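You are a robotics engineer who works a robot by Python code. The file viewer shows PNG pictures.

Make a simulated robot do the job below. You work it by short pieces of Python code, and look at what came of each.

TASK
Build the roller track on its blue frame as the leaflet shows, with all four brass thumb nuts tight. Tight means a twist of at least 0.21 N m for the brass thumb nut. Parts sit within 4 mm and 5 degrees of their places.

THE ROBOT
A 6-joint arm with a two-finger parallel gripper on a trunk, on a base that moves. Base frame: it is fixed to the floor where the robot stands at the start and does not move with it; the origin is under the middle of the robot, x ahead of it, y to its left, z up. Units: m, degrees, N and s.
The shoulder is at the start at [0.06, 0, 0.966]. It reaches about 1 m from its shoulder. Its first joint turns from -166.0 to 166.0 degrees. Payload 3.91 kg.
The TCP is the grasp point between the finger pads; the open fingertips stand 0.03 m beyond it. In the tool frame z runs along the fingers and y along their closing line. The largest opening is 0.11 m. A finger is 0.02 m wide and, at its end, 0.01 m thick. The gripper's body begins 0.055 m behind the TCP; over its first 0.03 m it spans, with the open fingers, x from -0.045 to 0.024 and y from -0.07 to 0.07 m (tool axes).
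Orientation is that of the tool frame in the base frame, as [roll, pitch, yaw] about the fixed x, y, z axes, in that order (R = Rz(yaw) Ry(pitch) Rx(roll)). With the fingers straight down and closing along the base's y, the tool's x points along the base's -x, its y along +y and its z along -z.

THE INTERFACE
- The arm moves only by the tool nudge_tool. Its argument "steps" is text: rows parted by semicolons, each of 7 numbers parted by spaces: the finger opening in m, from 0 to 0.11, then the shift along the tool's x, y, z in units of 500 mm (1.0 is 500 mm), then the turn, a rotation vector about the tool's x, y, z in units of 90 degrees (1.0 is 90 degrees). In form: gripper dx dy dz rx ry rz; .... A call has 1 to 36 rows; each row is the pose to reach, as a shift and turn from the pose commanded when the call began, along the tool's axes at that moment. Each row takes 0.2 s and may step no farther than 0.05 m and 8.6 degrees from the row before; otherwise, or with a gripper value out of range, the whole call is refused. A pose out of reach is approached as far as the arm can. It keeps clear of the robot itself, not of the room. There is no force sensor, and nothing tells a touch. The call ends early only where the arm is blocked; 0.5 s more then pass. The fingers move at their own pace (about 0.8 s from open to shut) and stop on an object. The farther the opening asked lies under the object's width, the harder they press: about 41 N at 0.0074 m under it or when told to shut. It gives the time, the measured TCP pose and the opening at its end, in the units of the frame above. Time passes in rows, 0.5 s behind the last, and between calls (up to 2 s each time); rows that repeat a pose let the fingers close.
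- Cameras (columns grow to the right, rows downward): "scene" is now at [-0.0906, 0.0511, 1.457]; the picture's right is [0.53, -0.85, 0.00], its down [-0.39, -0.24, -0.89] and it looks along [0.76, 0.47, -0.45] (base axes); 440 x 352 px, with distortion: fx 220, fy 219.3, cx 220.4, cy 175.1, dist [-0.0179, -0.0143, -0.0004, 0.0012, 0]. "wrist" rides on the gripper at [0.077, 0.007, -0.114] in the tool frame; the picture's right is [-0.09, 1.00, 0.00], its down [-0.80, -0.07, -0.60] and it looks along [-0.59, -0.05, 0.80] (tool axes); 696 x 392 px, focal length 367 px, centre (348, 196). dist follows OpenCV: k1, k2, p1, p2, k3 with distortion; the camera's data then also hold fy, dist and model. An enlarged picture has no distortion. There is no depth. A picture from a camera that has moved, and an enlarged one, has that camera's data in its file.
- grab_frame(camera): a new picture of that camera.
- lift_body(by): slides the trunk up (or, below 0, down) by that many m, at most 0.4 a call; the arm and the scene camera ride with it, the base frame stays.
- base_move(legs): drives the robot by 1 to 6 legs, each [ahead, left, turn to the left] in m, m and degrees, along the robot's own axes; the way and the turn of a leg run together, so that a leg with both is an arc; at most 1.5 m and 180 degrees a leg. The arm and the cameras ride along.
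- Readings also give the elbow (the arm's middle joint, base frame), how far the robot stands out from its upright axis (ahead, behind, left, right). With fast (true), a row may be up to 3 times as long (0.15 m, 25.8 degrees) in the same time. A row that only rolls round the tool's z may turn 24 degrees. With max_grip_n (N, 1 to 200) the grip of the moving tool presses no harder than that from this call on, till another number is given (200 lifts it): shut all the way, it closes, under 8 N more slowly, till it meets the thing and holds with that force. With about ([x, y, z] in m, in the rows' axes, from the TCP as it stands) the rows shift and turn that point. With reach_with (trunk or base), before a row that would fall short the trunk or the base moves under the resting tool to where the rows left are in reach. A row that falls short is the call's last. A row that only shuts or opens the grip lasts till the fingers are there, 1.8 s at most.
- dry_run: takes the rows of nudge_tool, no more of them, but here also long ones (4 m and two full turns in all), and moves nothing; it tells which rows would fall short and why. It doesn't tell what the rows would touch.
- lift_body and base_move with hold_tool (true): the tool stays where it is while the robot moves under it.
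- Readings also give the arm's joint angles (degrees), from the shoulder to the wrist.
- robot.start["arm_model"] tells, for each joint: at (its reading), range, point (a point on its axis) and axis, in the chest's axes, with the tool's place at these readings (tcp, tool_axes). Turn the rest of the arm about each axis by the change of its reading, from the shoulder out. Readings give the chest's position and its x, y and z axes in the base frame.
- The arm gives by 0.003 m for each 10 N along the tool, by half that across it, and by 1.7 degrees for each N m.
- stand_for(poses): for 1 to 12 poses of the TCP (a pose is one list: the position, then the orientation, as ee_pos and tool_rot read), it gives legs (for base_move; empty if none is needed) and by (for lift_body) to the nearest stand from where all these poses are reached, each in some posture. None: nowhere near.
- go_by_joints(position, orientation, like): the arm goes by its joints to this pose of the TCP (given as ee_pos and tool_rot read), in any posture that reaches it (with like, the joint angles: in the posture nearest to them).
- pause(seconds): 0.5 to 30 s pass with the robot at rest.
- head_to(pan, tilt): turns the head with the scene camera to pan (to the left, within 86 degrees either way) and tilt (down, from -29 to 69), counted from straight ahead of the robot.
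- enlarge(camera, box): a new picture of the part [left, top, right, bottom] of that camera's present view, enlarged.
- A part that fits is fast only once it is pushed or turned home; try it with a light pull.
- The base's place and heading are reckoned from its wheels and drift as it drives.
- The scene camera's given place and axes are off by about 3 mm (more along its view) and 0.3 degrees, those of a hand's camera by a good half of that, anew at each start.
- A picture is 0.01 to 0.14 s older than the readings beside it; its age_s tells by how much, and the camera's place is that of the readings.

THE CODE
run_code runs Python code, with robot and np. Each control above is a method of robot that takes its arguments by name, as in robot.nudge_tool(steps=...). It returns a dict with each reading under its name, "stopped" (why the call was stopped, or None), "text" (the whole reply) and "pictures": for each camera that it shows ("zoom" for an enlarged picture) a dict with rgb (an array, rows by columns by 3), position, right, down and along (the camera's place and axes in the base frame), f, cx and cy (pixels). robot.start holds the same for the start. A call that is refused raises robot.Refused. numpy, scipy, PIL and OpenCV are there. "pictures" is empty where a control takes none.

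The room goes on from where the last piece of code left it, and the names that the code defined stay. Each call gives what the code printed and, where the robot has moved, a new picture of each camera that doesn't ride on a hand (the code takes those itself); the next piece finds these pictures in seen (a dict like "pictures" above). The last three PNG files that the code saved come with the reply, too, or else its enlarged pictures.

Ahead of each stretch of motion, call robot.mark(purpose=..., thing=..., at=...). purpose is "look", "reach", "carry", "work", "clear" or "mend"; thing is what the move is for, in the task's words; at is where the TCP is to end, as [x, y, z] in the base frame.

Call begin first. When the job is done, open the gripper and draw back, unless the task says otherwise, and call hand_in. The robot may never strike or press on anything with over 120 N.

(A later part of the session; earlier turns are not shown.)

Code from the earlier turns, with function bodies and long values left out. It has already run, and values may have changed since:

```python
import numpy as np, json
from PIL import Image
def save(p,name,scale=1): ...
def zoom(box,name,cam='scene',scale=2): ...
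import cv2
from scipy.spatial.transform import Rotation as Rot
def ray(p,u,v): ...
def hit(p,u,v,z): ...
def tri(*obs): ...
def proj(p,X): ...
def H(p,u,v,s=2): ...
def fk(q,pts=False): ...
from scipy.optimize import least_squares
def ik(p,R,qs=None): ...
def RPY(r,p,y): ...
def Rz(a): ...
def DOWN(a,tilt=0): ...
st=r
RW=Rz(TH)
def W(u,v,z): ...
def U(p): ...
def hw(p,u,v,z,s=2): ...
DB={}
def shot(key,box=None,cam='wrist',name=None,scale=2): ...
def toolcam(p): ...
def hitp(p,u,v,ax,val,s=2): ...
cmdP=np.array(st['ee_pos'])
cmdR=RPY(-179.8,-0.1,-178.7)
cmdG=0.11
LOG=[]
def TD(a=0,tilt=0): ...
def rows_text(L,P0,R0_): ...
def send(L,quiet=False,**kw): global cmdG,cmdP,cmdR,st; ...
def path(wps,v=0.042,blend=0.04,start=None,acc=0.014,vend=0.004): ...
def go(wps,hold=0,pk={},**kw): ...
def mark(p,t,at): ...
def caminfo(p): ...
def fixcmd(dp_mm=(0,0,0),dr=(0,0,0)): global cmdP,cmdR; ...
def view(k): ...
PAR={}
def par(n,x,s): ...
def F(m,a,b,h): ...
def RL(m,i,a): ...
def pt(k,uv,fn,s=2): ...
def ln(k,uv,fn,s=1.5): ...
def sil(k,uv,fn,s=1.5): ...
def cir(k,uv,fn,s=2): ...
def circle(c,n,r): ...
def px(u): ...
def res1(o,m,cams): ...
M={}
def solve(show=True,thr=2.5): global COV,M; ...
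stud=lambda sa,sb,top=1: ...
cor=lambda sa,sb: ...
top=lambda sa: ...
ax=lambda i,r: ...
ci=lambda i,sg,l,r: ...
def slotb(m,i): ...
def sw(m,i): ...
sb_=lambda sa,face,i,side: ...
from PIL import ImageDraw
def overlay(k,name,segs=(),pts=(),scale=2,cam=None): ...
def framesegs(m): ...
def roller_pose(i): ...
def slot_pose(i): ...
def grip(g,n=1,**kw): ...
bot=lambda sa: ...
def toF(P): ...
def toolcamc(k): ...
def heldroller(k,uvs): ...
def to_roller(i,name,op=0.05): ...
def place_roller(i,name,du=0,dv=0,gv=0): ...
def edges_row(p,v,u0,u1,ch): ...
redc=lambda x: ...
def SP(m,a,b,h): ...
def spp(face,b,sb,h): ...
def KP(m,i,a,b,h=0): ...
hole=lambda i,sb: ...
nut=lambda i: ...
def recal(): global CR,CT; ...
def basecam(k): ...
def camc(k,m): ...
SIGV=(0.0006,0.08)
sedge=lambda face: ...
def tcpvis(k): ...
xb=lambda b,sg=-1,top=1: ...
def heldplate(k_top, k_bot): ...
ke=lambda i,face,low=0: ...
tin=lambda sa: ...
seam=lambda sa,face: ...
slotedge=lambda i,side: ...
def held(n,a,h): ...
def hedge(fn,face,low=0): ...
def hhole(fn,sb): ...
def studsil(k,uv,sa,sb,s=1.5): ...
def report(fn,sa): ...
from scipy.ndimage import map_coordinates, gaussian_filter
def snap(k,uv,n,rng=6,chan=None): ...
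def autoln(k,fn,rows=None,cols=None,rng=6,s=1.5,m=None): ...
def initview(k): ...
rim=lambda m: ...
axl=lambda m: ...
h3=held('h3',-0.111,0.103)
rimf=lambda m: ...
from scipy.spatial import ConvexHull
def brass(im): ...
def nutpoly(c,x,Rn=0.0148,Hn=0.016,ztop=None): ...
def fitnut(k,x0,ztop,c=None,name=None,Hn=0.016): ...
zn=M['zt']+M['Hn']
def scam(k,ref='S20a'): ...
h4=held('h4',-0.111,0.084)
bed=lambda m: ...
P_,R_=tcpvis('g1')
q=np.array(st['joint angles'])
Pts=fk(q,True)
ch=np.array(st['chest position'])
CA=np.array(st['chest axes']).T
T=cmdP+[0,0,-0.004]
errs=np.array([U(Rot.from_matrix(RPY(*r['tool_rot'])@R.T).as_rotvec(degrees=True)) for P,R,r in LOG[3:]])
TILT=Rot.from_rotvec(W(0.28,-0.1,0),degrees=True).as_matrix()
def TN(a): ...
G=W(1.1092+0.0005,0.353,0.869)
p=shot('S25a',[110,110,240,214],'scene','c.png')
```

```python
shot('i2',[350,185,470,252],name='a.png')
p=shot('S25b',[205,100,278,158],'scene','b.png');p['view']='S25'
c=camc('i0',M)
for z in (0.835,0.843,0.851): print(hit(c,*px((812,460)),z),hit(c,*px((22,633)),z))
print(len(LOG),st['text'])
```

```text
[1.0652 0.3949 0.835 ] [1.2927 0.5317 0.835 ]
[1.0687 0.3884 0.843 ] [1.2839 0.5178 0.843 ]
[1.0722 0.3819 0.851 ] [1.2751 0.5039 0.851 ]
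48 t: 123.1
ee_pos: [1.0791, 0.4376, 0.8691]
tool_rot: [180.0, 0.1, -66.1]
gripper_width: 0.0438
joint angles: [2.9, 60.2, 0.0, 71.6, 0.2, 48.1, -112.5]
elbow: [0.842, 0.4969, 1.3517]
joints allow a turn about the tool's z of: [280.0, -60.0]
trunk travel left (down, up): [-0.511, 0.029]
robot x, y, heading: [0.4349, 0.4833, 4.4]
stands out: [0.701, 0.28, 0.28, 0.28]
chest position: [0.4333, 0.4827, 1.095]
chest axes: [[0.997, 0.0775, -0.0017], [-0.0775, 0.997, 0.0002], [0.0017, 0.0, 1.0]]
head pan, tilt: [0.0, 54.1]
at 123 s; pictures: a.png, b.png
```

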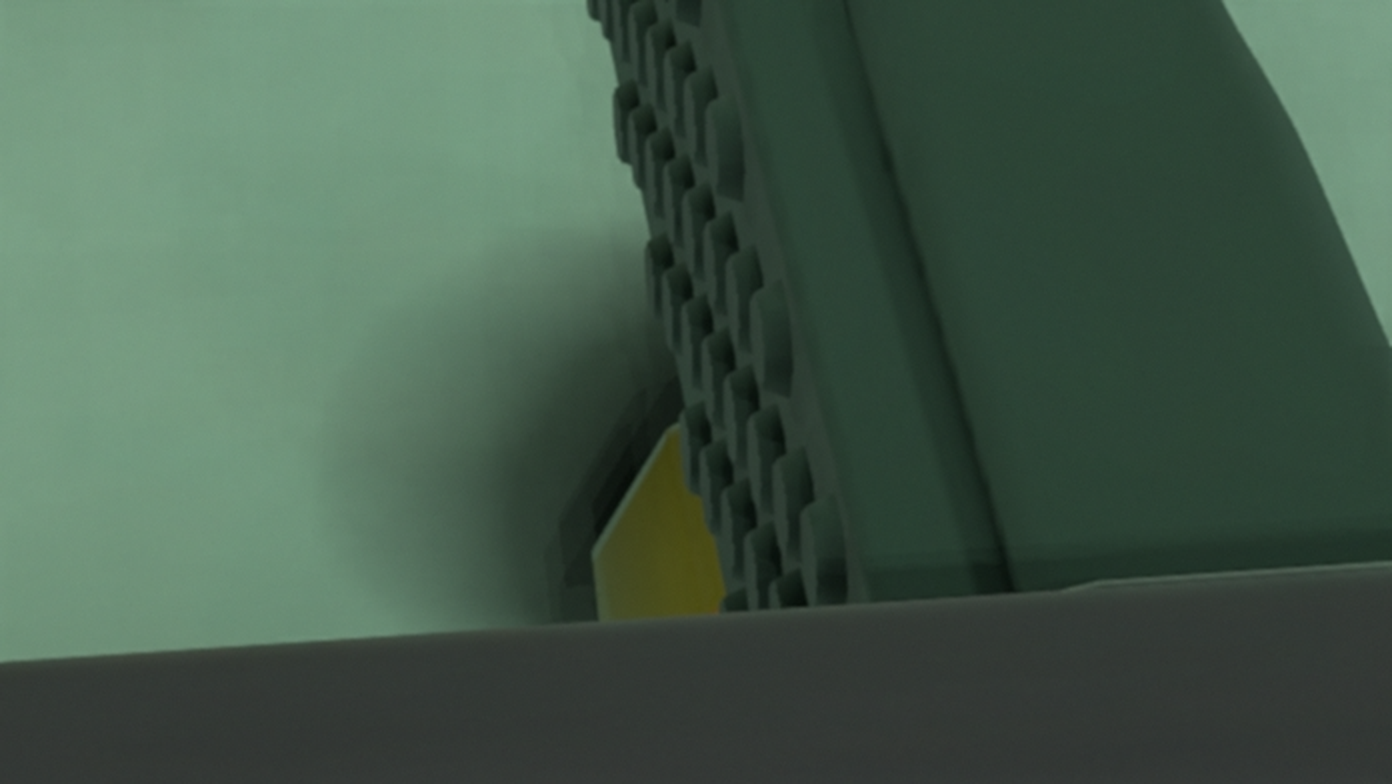

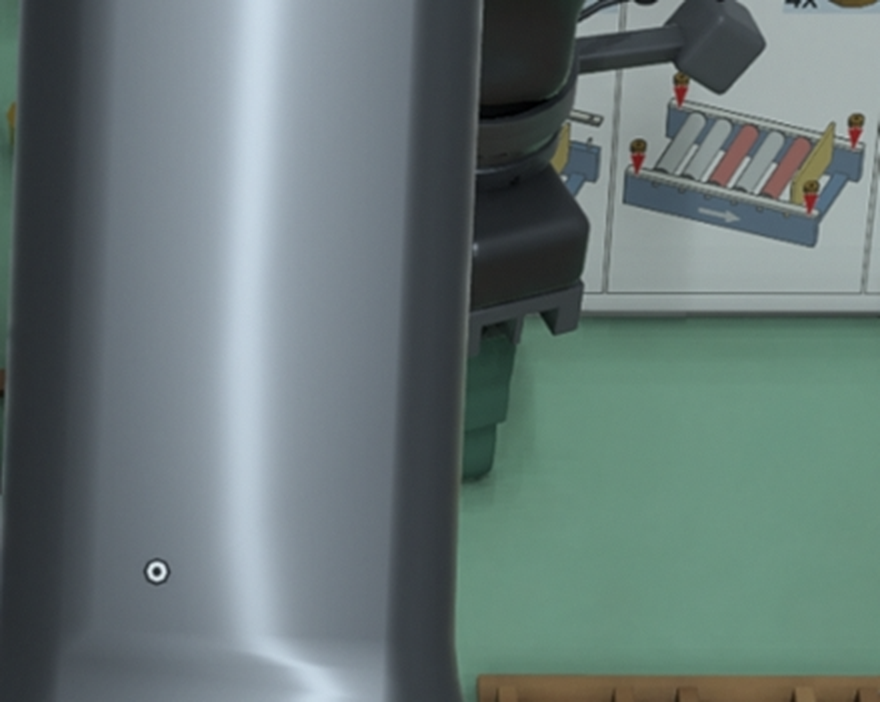

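```python
P0,R0c,_=LOG[-2]
L=path([(np.r_[P0[:2],1.03],None,0.034,0.025),(np.r_[G[:2],1.03],TN(109.0),0.044),(G+[0,0,0.03],None,0.044,0.025),(G,None,0.044,0.012)],blend=0.035,start=(P0,R0c,0.03))
for P,R,g in L: print(U(P).round(4),round(np.degrees(np.arctan2(*(RW.T@R[:,1])[[1,0]]))%360-90,1),g)
print([ (r['t'],r['gripper_width']) for _,_,r in LOG[-4:]])
c=camc('i2',M)
for uv in [(593,552),(668,430)]: print(hit(c,*px(uv),M['zt']))
```

```text
[0.783  0.6047 0.9512] 89.6 0.034
[0.783  0.6047 0.9754] 89.6 0.034
[0.7831 0.6046 0.9998] 89.6 0.034
[0.7879 0.6009 1.0183] 89.6 0.034
[0.8022 0.5899 1.029 ] 90.7 0.044
[0.833  0.5661 1.03  ] 92.6 0.044
[0.8658 0.5409 1.03  ] 94.5 0.044
[0.8985 0.5157 1.03  ] 96.4 0.044
[0.9312 0.4905 1.03  ] 98.4 0.044
[0.9639 0.4653 1.03  ] 100.3 0.044
[0.9966 0.4401 1.03  ] 102.3 0.044
[1.0294 0.4149 1.03  ] 104.2 0.044
[1.0621 0.3897 1.03  ] 106.2 0.044
[1.0922 0.3665 1.0285] 108.0 0.044
[1.1054 0.3563 1.0172] 109.0 0.044
[1.1096 0.353  0.9979] 109.0 0.044
[1.1097 0.353  0.9734] 109.0 0.044
[1.1097 0.353  0.9488] 109.0 0.044
[1.1097 0.353  0.9243] 109.0 0.044
[1.1097 0.353  0.9026] 109.0 0.044
[1.1097 0.353  0.8903] 109.0 0.044
[1.1097 0.353  0.8785] 109.0 0.044
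[1.1097 0.353  0.869 ] 109.0 0.044
[(115.3, 0.0189), (116.0, 0.0189), (117.6, 0.03), (123.1, 0.0438)]
[1.0674 0.3969 0.8352]
[1.0666 0.389  0.8352]
at 123 s; pictures: none, as the robot has not moved
```

```python
Hn_=W(1.054,0.394,0.925)
mark('mend','brass thumb nut',Hn_)
go([(np.r_[cmdP[:2],0.925],None,0.044,0.02),(Hn_,TN(150),0.044,0.03)],pk=dict(blend=0.025))
shot('j1',[230,40,450,164],name='a.png');shot('j0',name='b.png')
```

```text
t 125.9 uvz [1.0544 0.3954 0.924 ] err mm [ 0.4  1.4 -1. ] deg [-0.4   0.29  0.1 ] w 0.0438 q [-1.5, 49.5, 0.0, 83.8, -0.2, 46.8, -148.5] cz 1.095
at 126 s; pictures: scene, a.png, b.png
```

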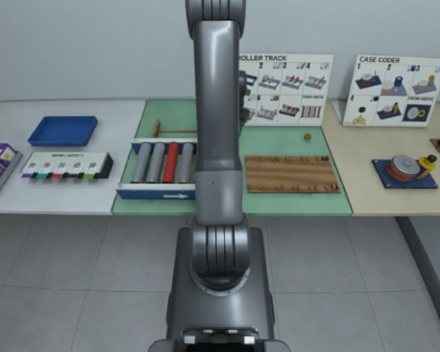

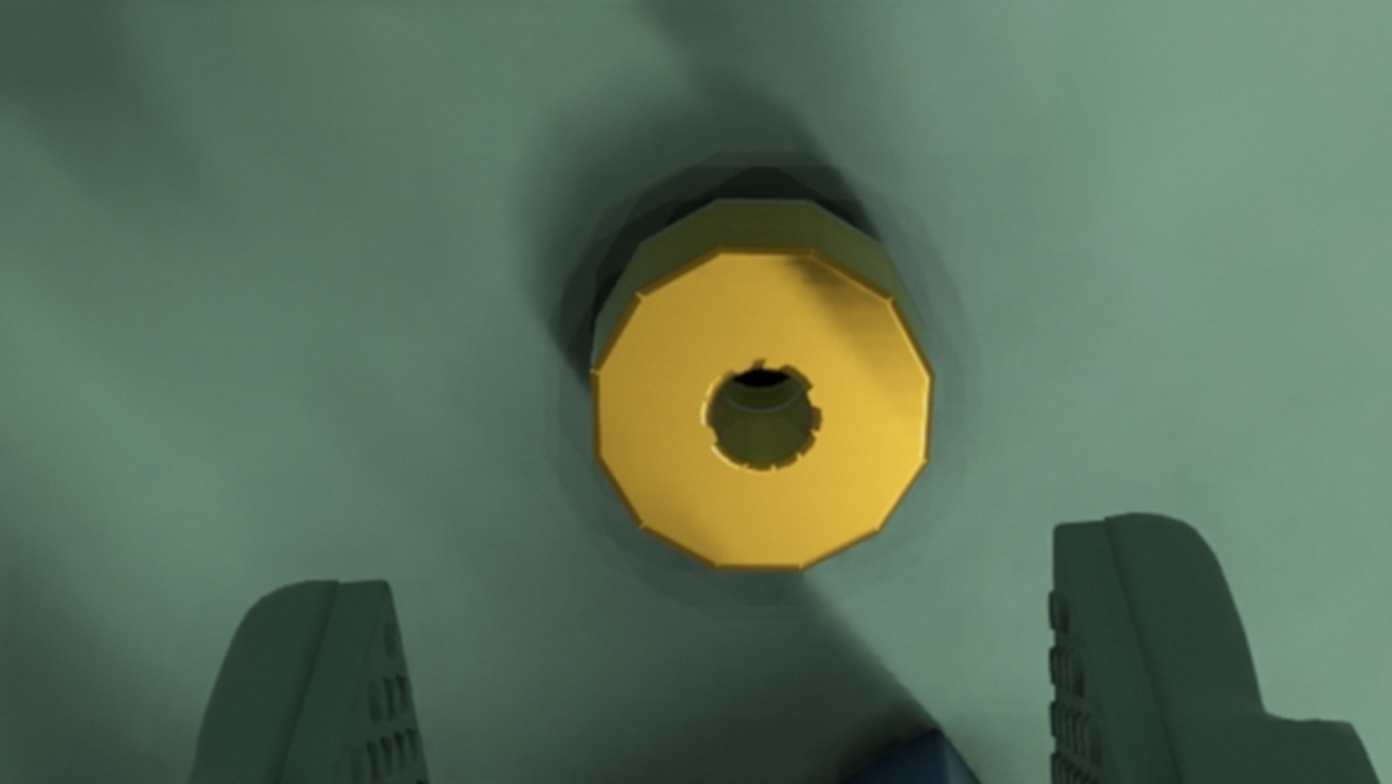

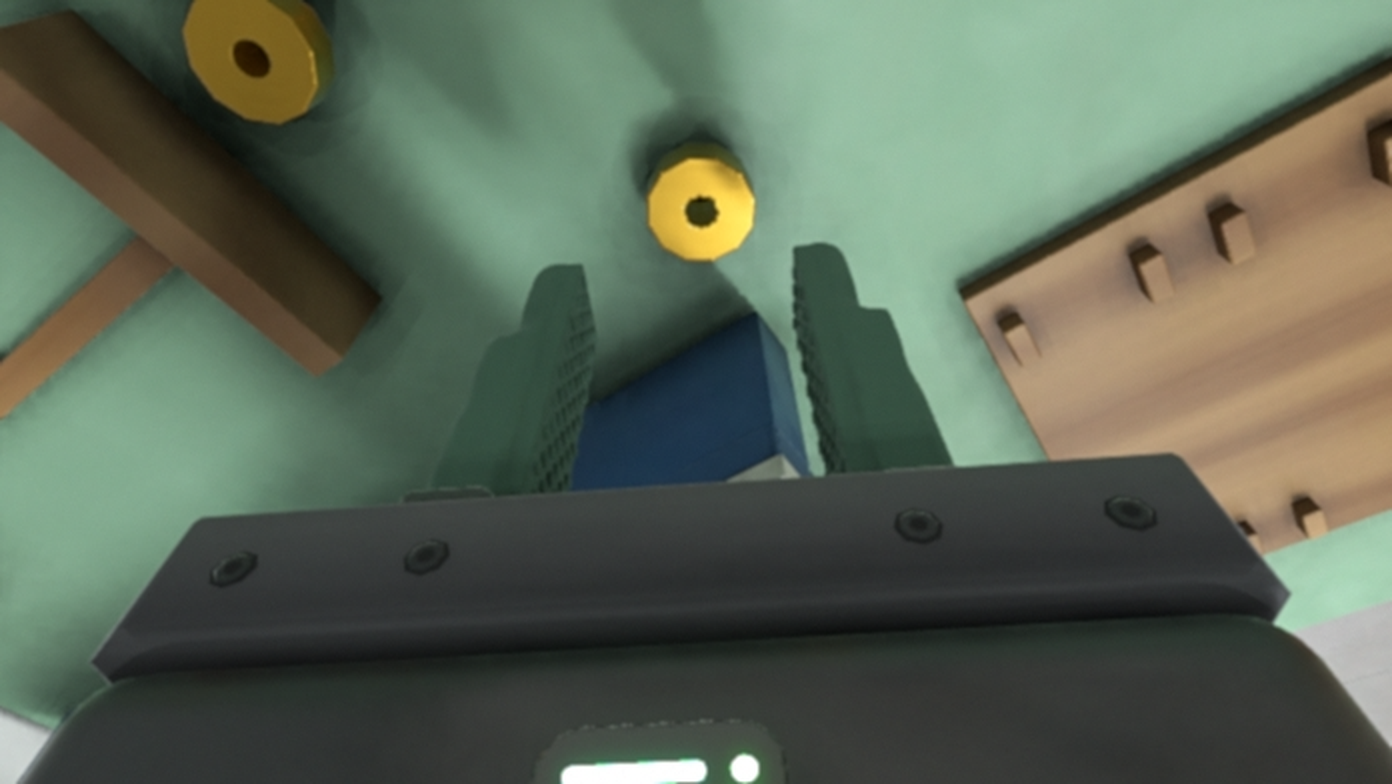

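```python
def nut_rel(k,uv,ztop,name=None):
    c=camc(k,M);x0=hit(c,*px(uv),ztop);xy,ph,Rn=fitnut(k,x0,ztop,c,name)
    P_,R_=tcpvis(k);a=np.degrees(np.arctan2(R_[1,1],R_[0,1]))-90
    da=((ph+15-90-a)+15)%30-15
    print('nut',xy,'R',round(Rn,5),'tcp',P_,'a',round(a%360,2),'turn to square',round(da,2),'in tool',R_.T@(np.r_[xy,ztop]-P_))
    return xy,da,P_
xy,da,P_=nut_rel('j1',(762,416),zn,'a.png')
c=camc('j0',M);print('rail corner',hit(c,*px((754,311)),M['zt']),F(M,M['A']+M['T']/2,-M['L'],0),'nut1',hit(c,*px((251,59)),zn))
```

```text
nut [1.0544 0.3926] R 0.01435 tcp [1.054  0.3961 0.9239] a 150.13 turn to square -5.87 in tool [0.0023 0.0026 0.0726]
rail corner [1.0114 0.4014 0.8352] [1.0102 0.3996 0.8352] nut1 [1.1466 0.4582 0.8514]
at 126 s; pictures: a.png
```

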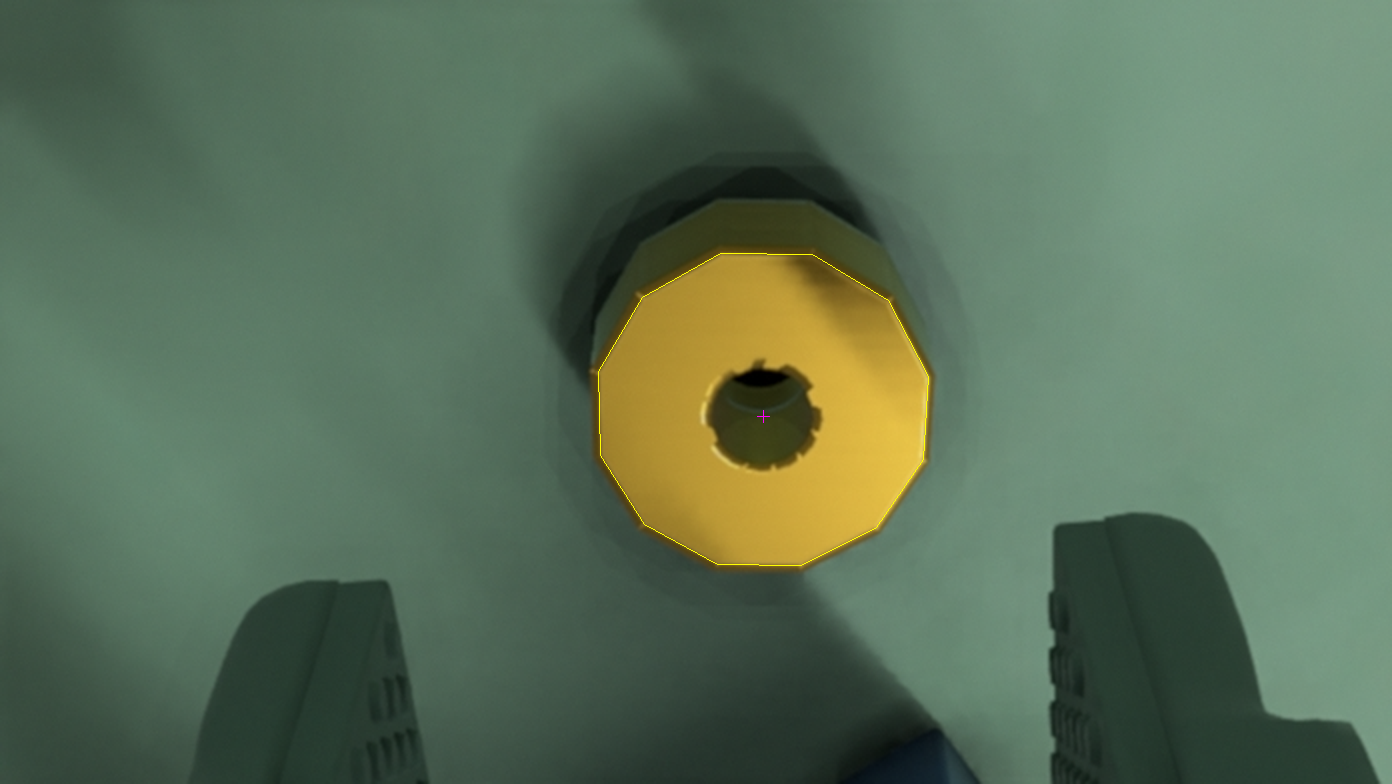

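```python
aN=150+da
T=cmdP+W(xy[0]-P_[0],xy[1]-P_[1]+0.0007,0.8682-P_[2])
mark('reach','brass thumb nut',T)
go([(T+[0,0,0.03],TN(aN),0.044,0.012),(T,None,0.044,0.01)],pk=dict(blend=0.01))
NB=[250,80,440,187]
shot('k1',NB,name='a.png')
```

```text
t 127.5 uvz [1.0536 0.3913 0.8683] err mm [-0.9  0.2 -1. ] deg [-0.5   0.13  0.47] w 0.0438 q [-1.2, 55.5, 0.0, 84.0, -0.2, 40.4, -143.3] cz 1.0951
at 128 s; pictures: scene, a.png
```

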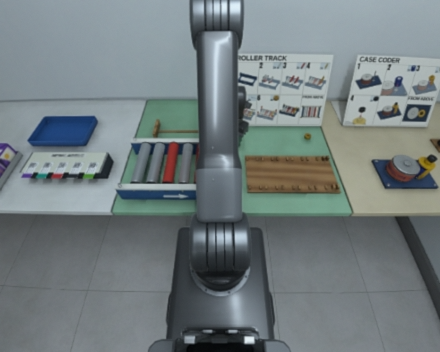

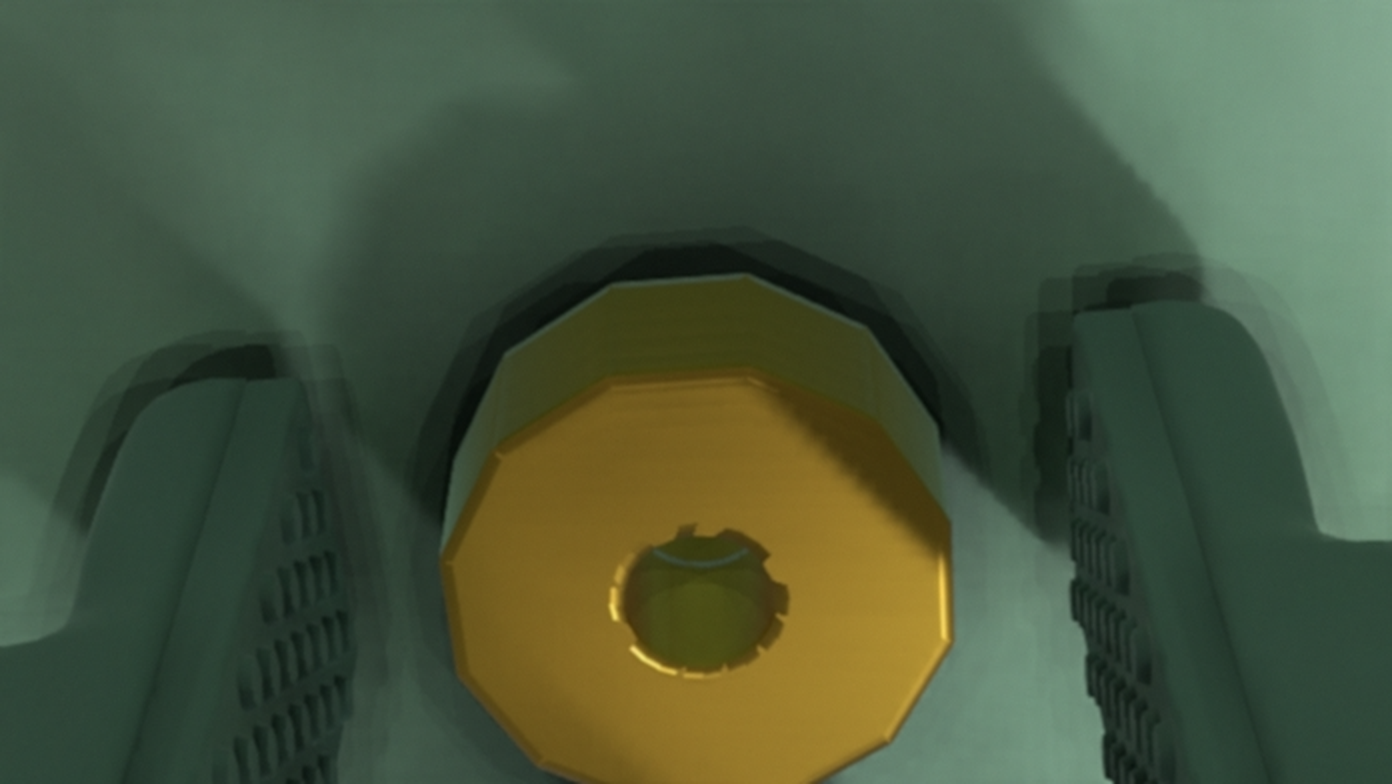

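```python
NB=[250,104,440,211]
def nut_tool(k,name=None,x0=(0,0,0.017),Rn=0.0150,Hn=0.016):
    """silhouette fit of the 12-sided nut in the tool frame: x, y, z of its top, phase (0: flats square to the pads)"""
    c=toolcamc(k);im=gaussian_filter(DB[k]['rgb'].astype(float),(0.7,0.7,0))
    s=(im[...,0]-0.5*im[...,1]-0.5*im[...,2])/(im.sum(2)+20)
    mk=(s>0.035).astype(np.uint8);mk=cv2.morphologyEx(mk,cv2.MORPH_OPEN,np.ones((5,5),np.uint8))
    cs,_=cv2.findContours(mk,cv2.RETR_EXTERNAL,cv2.CHAIN_APPROX_NONE);q0=proj(c,np.array(x0))[0]
    ct=max(cs,key=lambda t:cv2.contourArea(t)*(cv2.pointPolygonTest(t,(float(q0[0]),float(q0[1])),True)>-60))[:,0].astype(float)+0.5
    h,w=mk.shape;ct=ct[(ct[:,0]>3)&(ct[:,0]<w-3)&(ct[:,1]>3)&(ct[:,1]<h-3)][::3]
    def verts(x):
        a=np.radians(x[3]+15)+np.arange(12)*np.pi/6;P=np.stack([x[0]/1e3+Rn*np.cos(a),x[1]/1e3+Rn*np.sin(a),np.full(12,x[2]/1e3+0.0003)],1);return P,P+[0,0,Hn-0.0006]
    def f(x):
        P,B=verts(x);q=proj(c,np.r_[P,B]);e=ConvexHull(q).equations;return (ct@e[:,:2].T+e[:,2]).max(1)+0.5
    r=min((least_squares(f,[x0[0]*1e3,x0[1]*1e3,x0[2]*1e3,ph],loss='cauchy',f_scale=0.8) for ph in (-10,0,10)),key=lambda r:r.cost);x=r.x;x[3]=(x[3]+15)%30-15
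    if name: P,B=verts(x);overlay(k,name,[np.r_[P,P[:1]],np.r_[B,B[:1]]],[x[:3]/1e3],cam=c)
    print('nut in tool: x %.2f y %.2f ztop %.2f phase %.2f  (median res %.2f px, n %d)'%(*x,np.median(np.abs(r.fun)),len(ct)))
    return x
shot('k2',NB);x=nut_tool('k2','a.png');nut_tool('j1',x0=(0.002,0.003,0.072))
```

```text
nut in tool: x -4.12 y -0.65 ztop 23.73 phase 0.09  (median res 1.46 px, n 254)
nut in tool: x -1.62 y 2.05 ztop 79.86 phase 6.88  (median res 1.06 px, n 173)
at 128 s; pictures: a.png
```

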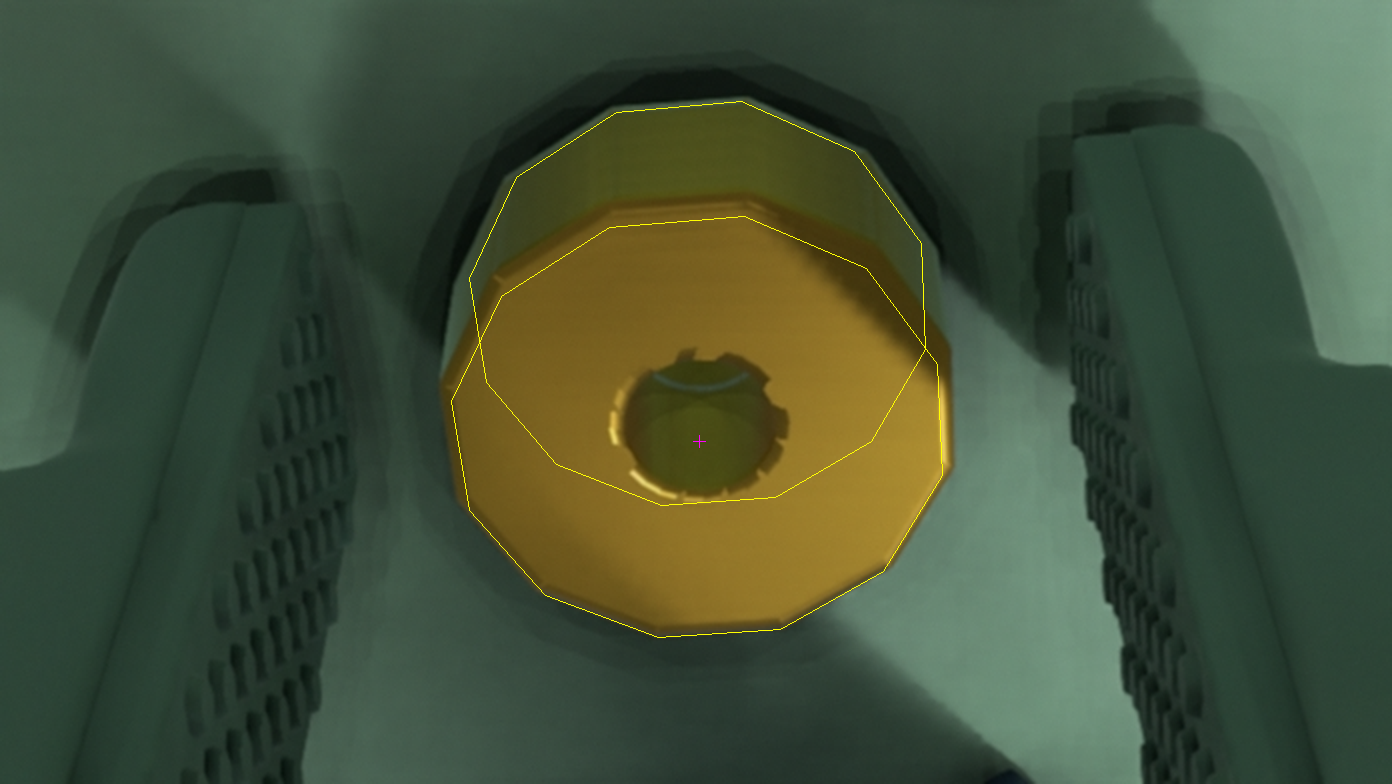

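```python
topv=[(610,201),(752,193),(879,243),(951,347),(953,468),(888,572),(783,629),(658,637),(541,597),(461,504),(441,386),(493,277)]
botv={0:(612,105),1:(749,95),2:(866,148),11:(504,176)}
c=toolcamc('k2')
def nv(x,Rn,Hn):
    a=np.radians(x[3]-15)+np.arange(12)*np.pi/6;P=np.stack([x[0]/1e3+Rn*np.cos(a),x[1]/1e3+Rn*np.sin(a),np.full(12,x[2]/1e3)],1);return P,P+[0,0,Hn]
def f(x):
    P,B=nv(x,0.015,x[4]/1e3);return np.r_[(proj(c,P)-px(topv)).ravel(),(proj(c,B[list(botv)])-px(list(botv.values()))).ravel()]
r=least_squares(f,[0,0,17,0,16]);print(r.x,np.abs(r.fun).max(),'bottom at',r.x[2]+r.x[4],'table at',(0.8683-M['zt'])*1e3)
print('hole',hitp(c,699.5,426.5,2,r.x[2]/1e3-0.0003))
def edgefit(k,c,model,x0,sig,edges,iters=(7,4,2.5,2.5)):
    """model(x)->list of (a,b) 3D edges; moves them onto the picture's strongest colour steps"""
    im=gaussian_filter(DB[k]['rgb'].astype(float),(0.7,0.7,0));h,w=im.shape[:2];x=np.array(x0,float)
    for rng in iters:
        obs=[];s=np.arange(-rng,rng+.01,0.25)
        for i,(A,B) in enumerate(model(x)):
            if i not in edges: continue
            a,b=proj(c,np.array([A,B]));d=(b-a)/np.linalg.norm(b-a);n=np.array([-d[1],d[0]])
            for t in (0.25,0.5,0.75):
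                q=a+t*(b-a)-0.5
                if not(4<q[0]<w-4 and 4<q[1]<h-4): continue
                pr=0
                for o in (-3,-1.5,0,1.5,3):
                    Q=q+np.outer(s,n)+o*d;pr=pr+np.stack([map_coordinates(im[:,:,j],[Q[:,1],Q[:,0]],order=1,mode='nearest') for j in range(3)],1)/5
                g=np.linalg.norm(np.gradient(pr,axis=0),axis=1)*4;j=np.argmax(g)
                if g[j]>2.5 and 0<j<len(s)-1: obs.append((i,q+0.5+s[j]*n))
        def f(y):
            E=model(y);o=[]
            for i,e in obs:
                a,b=proj(c,np.array(E[i]));d=(b-a)/np.linalg.norm(b-a);o.append(d[0]*(e-a)[1]-d[1]*(e-a)[0])
            return np.r_[o,(y-x0)/sig*0.5]
        r=least_squares(f,x,loss='cauchy',f_scale=0.7);x=r.x
    return x,np.median(np.abs(r.fun)),len(obs)
HN=r.x[4]/1e3
def nutmodel(x):
    P,B=nv(x,0.015,HN);return [(P[i],P[(i+1)%12]) for i in range(12)]+[(B[i],B[(i+1)%12]) for i in range(12)]
def nut_tool(k,name=None,x0=(0,0,17,0),sig=(3,3,3,8),edges=(3,4,5,6,7,8,9,12,13,23),iters=(16,9,5,2.5,2.5)):
    c=toolcamc(k);x,res,n=edgefit(k,c,nutmodel,np.array(x0,float),np.array(sig,float),edges,iters)
    if name: P,B=nv(x,0.015,HN);overlay(k,name,[np.r_[P,P[:1]],np.r_[B,B[:1]]],[x[:3]/1e3],cam=c)
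    print('nut in tool: x %.2f y %.2f ztop %.2f phase %.2f  (res %.2f px, n %d)'%(*x,res,n));return x
x=nut_tool('k2','a.png')
```

```text
[ 0.5724 -0.1333 17.5216  0.3888 12.4758] 2.8342321049136103 bottom at 29.99746281297243 table at 33.127112181943644
hole [ 0.0009 -0.0002  0.0172]
nut in tool: x 0.26 y -0.32 ztop 18.13 phase 0.60  (res 0.21 px, n 29)
at 128 s; pictures: a.png
```

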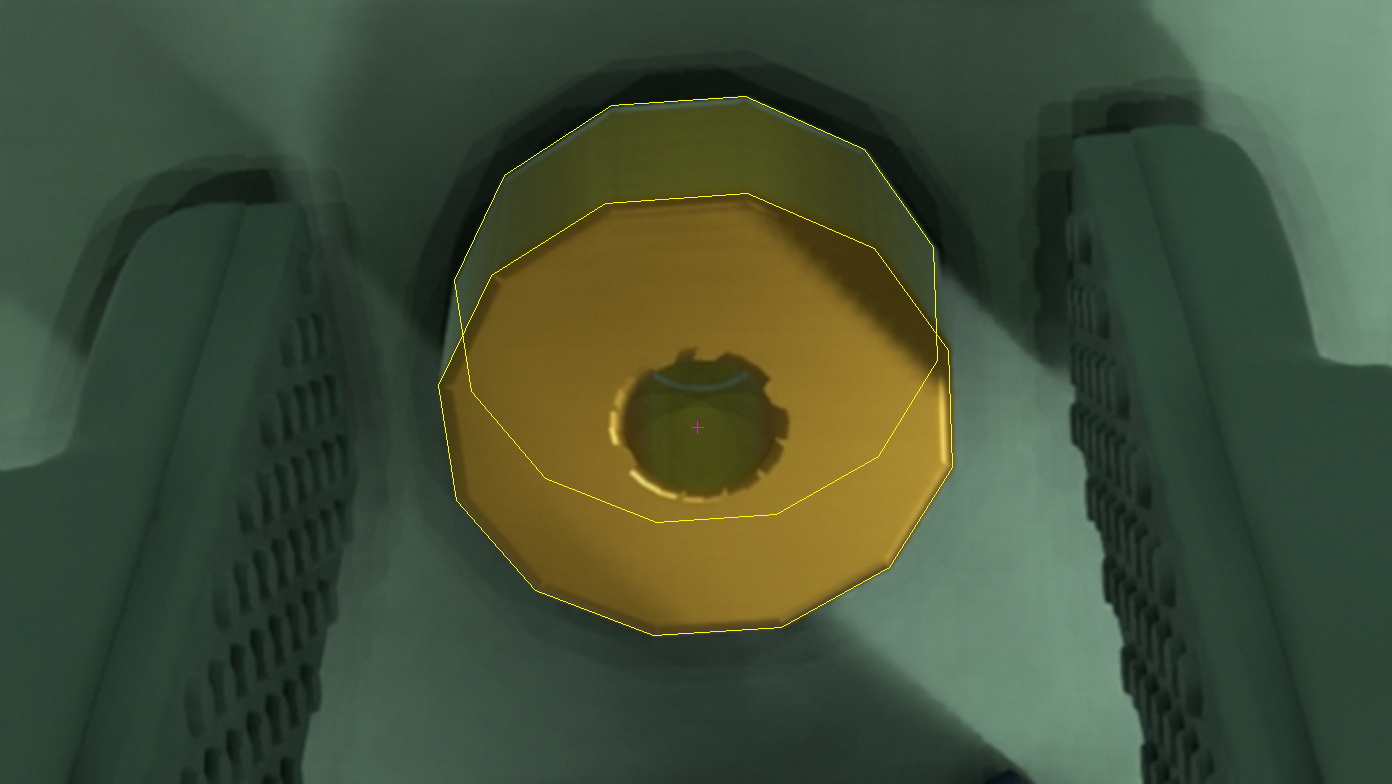

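```python
T=cmdP+cmdR@np.array([0.0006,0,0])
mark('reach','brass thumb nut',T)
send([(T,cmdR,0.0)]*6,max_grip_n=16)
shot('l1',NB);x=nut_tool('l1','a.png',edges=(4,5,6,7,8,12,13,23,0,1,11))
```

```text
t 129.9 uvz [1.0552 0.39   0.8695] err mm [ 0.2 -0.8  0.2] deg [-0.3   0.24 -0.03] w 0.0283 q [-1.1, 55.6, 0.0, 83.6, -0.2, 40.9, -142.9] cz 1.095  
nut in tool: x -0.24 y -0.24 ztop 17.76 phase 0.56  (res 0.16 px, n 27)
at 130 s; pictures: scene, a.png
```

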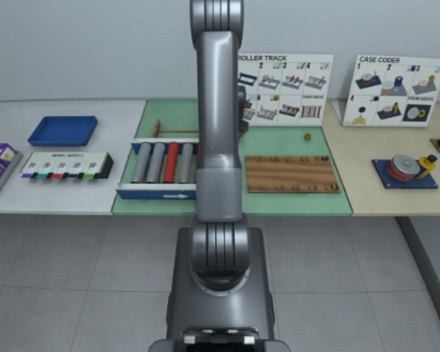

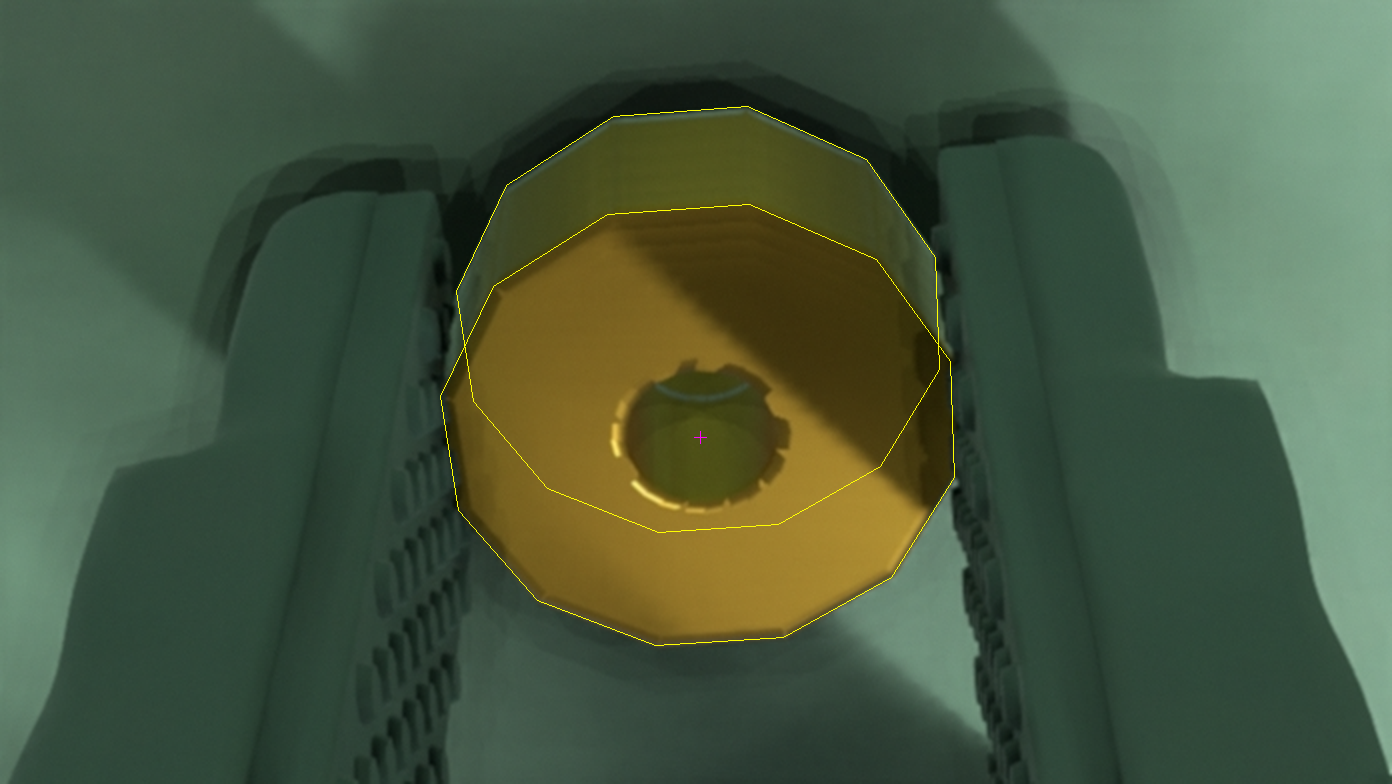

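```python
NUT=x.copy()
def studP(sa,sb): return stud(sa,sb)(M)
SBR=studP(1,-1);print(SBR)
def a_for(P,q7):
    ch=np.array(st['chest position']);q,e=ik(Rz(-4.44)@(P-ch),DOWN(0),[0,30,0,90,0,50,0]);return q[6]-q7-0.06,q
a0,q=a_for(RW@SBR+[0,0,0.035],-166);print(a0,q)
hov=RW@SBR+W(0.0008,0,0.033+0.045)
mark('carry','brass thumb nut',RW@SBR+[0,0,0.033])
go([(np.r_[cmdP[:2],0.99],None,None,0.025),(hov,TN(a0),None,0.02)],pk=dict(blend=0.03))
shot('m1',[250,40,440,147],name='a.png');shot('m0',name='b.png')
```

```text
[1.0005 0.4192 0.9268]
170.8396697972469 [-4.8071 40.9687  0.     93.1173 -0.1343 45.9734  4.8997]
t 133.2 uvz [1.0025 0.4188 1.0033] err mm [ 1.1 -0.4 -1.5] deg [-0.23  0.4   0.26] w 0.0283 q [-4.7, 36.6, 0.0, 91.5, 0.0, 52.2, -166.4] cz 1.0961
at 133 s; pictures: scene, a.png, b.png
```

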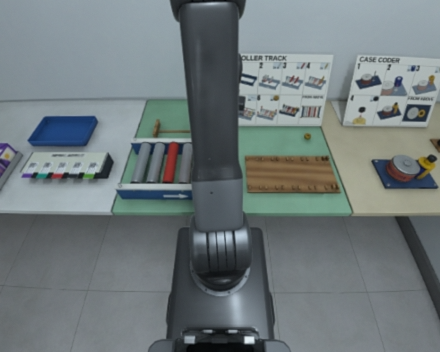

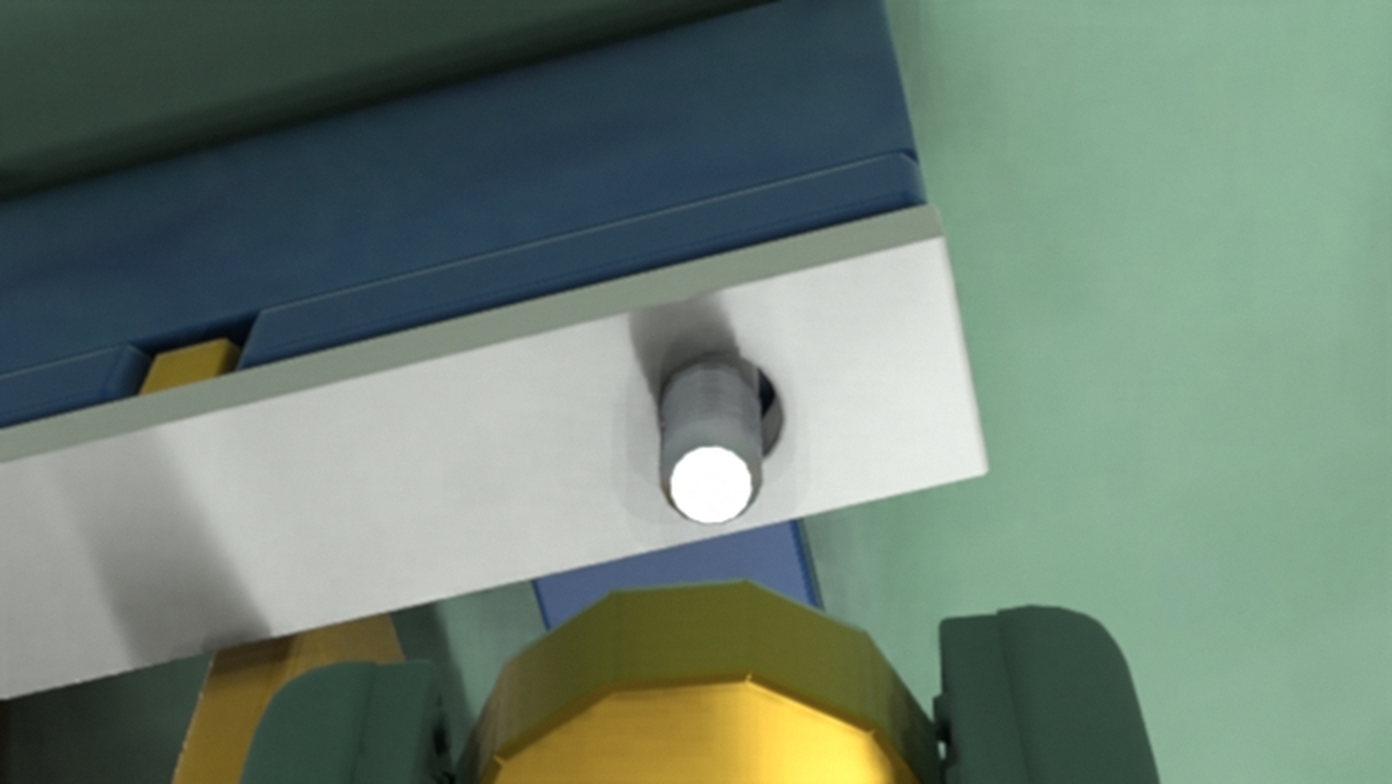

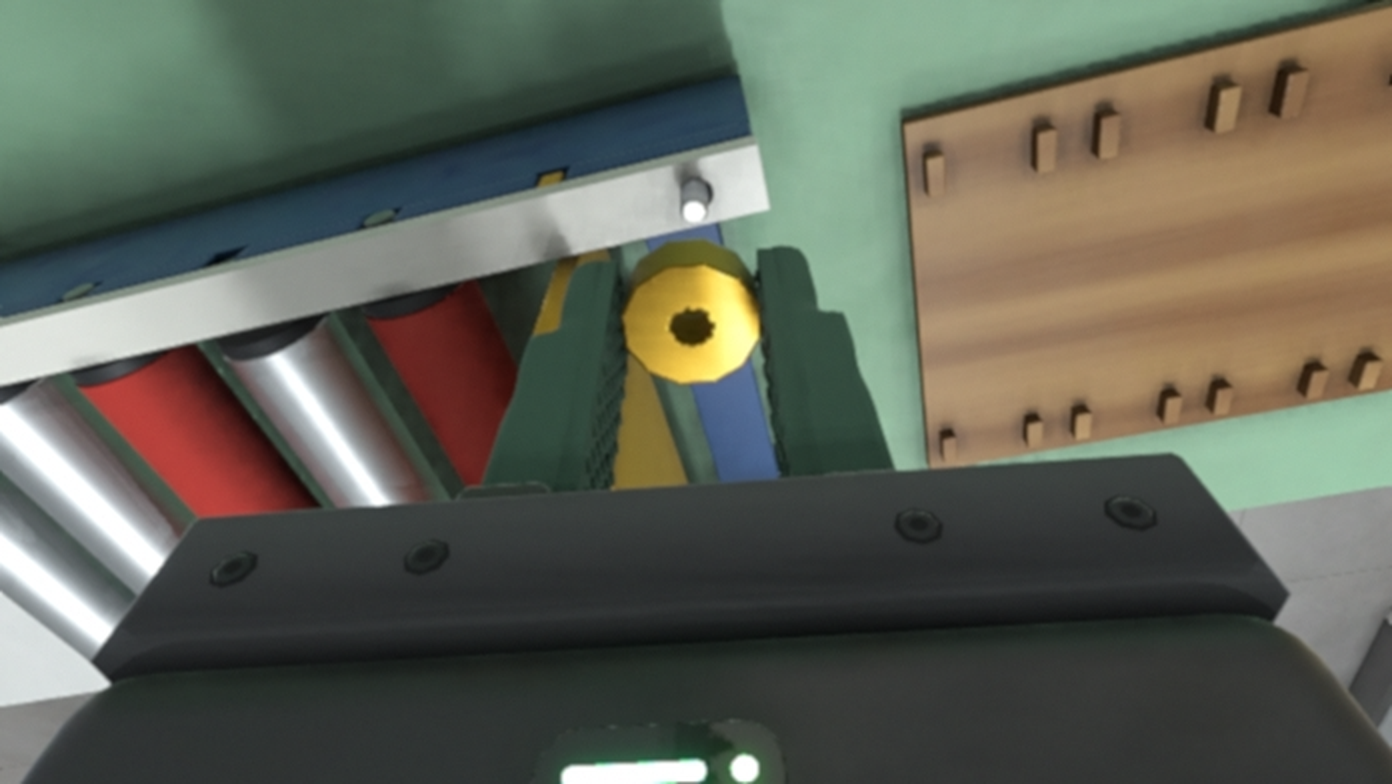

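```python
def placed(n,sa):
    par(n+'a',0,.001);par(n+'b',0,.001);par(n+'y',0,.003)
    return lambda m,da,db,dh=0:F(m,sa*m['A']+m[n+'a']+da-m[n+'y']*db,m[n+'b']+db+m[n+'y']*da,m['H']+m['Tk']+dh)
kB=placed('kB',1);kF=placed('kF',-1);par('Lk',0.205,.002)
kend=lambda fn,sb,low=0:(lambda m:(fn(m,-.01,sb*m['Lk'],-low*m['Tk']),fn(m,.01,sb*m['Lk'],-low*m['Tk'])))
railend=lambda sa,face,sb:(lambda m:(F(m,sa*m['A']+face*m['T']/2,sb*m['L'],0),F(m,sa*m['A']+face*m['T']/2,sb*m['L'],.05)))
pt('m1',(711,485),stud(1,-1),1.5);studsil('m1',(660,450),1,-1,2);studsil('m1',(762,450),1,-1,2)
for uv in [(280,304),(880,158),(60,361)]: ln('m1',uv,seam(1,1),2)
ln('m1',snap('m1',(893,45),(1,0),3),railend(1,1,-1),2);ln('m1',snap('m1',(912,130),(1,0),3),railend(1,1,-1),2)
for uv,a in [((20,458),(1,)),((900,247),(1,)),((20,424),(1,1)),((880,216),(1,1)),((20,695),(-1,)),((940,483),(-1,))]: ln('m1',snap('m1',uv,(0.2,1),3),hedge(kB,*a),2)
for uv in [(952,280),(981,440)]: ln('m1',snap('m1',uv,(1,-.2),3),kend(kB,-1),2)
ln('m1',snap('m1',(541,600),(1,-.3),3),xb('bi'),2.5)
pt('m0',(738,75),lambda m:F(m,m['A']+m['T']/2,-m['L'],0),2);ln('m0',snap('m0',(10,372),(0.2,1),3) if 0 else snap('m0',(10,326),(0.2,1),2),hedge(kB,1),2)
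pt('N2',(400,454),lambda m:KP(m,0,0,-m['Lk']),2.5)
import time;t0=time.time();solve(show=['f','zt','w','kB','Lk']);print(time.time()-t0)
def nut_off(k,sa,sb,N=None):
    N=NUT if N is None else N
    P_,R_=tcpvis(k);B=P_+R_@np.array([N[0]+0.2,N[1],N[2]+15.8])/1e3;d=B-studP(sa,sb)
    print('nut underside minus stud top (u,v,z) mm',(d*1e3).round(2),'tcp-cmd',((P_-U(cmdP))*1e3).round(1),'tilt',np.degrees(R_[:2,2]).round(2));return d
d=nut_off('m1',1,-1)
```

```text
cost 277.3088505412126 n 614
big ('W2', 'l', (1163, 15)) [5.4]
fu=891.7±0.3, fv=604.7±0.3, fy=-3.7±1.0, zt=835.3±1.4, wt0=-0.5±0.3, wr0=-0.4±1.0, wt1=-2.0±0.8, wr1=3.4±0.8, wt2=-2.0±1.1, wr2=0.5±0.9, kBa=-1.0±0.3, kBb=-0.5±0.4, kBy=-0.6±1.7, Lk=204.9±0.5
125.55779838562012
nut underside minus stud top (u,v,z) mm [ 0.07  0.65 43.32] tcp-cmd [-0.2  0.5 -1. ] tilt [-0.35  0.03]
at 133 s; pictures: none, as the robot has not moved
```

```python
def local(keys,obs,extra=(),show=True):
    """fit only this view's pose (and the named extras) to the given observations"""
    vw=view(keys[0]);names=[f'{vw}_t{j}' for j in range(3)]+[f'{vw}_r{j}' for j in range(3)]+list(extra)
    x0=np.array([0]*6+[PAR[n][0] for n in extra],float);sg=np.array([SIGV[0]*1.3]*3+[np.radians(SIGV[1])*1.3]*3+[PAR[n][1] for n in extra])
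    def f(y):
        m=dict(M);m.update(zip(names,x0+y*sg));cams={k:camc(k,m) for k in keys}
        r=np.concatenate([res1(o,m,cams) for o in obs]);return np.r_[np.sign(r)*np.sqrt(8*(np.sqrt(1+r*r/4)-1)),y]
    s=least_squares(f,np.zeros(len(names)));M.update(zip(names,x0+s.x*sg))
    if show: print('local fit: n',len(s.fun)-len(names),'res',s.fun[:-len(names)].round(1),'pose',s.x.round(1))
def auto_obs(k,lines,rng=6,s=2):
    """lines: (fn, [3D points on it]); snaps each to the picture"""
    c=camc(k,M);h,w=DB[k]['rgb'].shape[:2];out=[]
    for fn,pts in lines:
        a,b=proj(c,np.array(fn(M)));d=(b-a)/np.linalg.norm(b-a)
        for X in pts:
            uv=proj(c,X)[0]*2-0.5
            if 12<uv[0]<2*w-12 and 12<uv[1]<2*h-12: out.append((k,'l',snap(k,uv,(-d[1],d[0]),rng),fn,s))
    return out
def show_obs(k,obs,name,segs=()):
    overlay(k,name,segs);im=Image.open(name);d=ImageDraw.Draw(im)
    for o in obs:
        if o[0]==k: x,y=o[2];d.ellipse([x-4,y-4,x+4,y+4],outline=(255,0,255))
    im.save(name)
T=cmdP+W(0,-0.0005,-0.040)
mark('carry','brass thumb nut',T)
go([(T,None,None,0.012)])
shot('n1',[230,60,470,195],name='a.png');shot('n0',name='b.png')
```

```text
t 134.4 uvz [1.0005 0.4174 0.9629] err mm [-0.8 -1.3 -1.9] deg [-0.3   0.   -0.04] w 0.0283 q [-4.4, 40.5, 0.0, 93.3, 0.0, 46.0, -166.6] cz 1.0962
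at 134 s; pictures: scene, a.png, b.png
```

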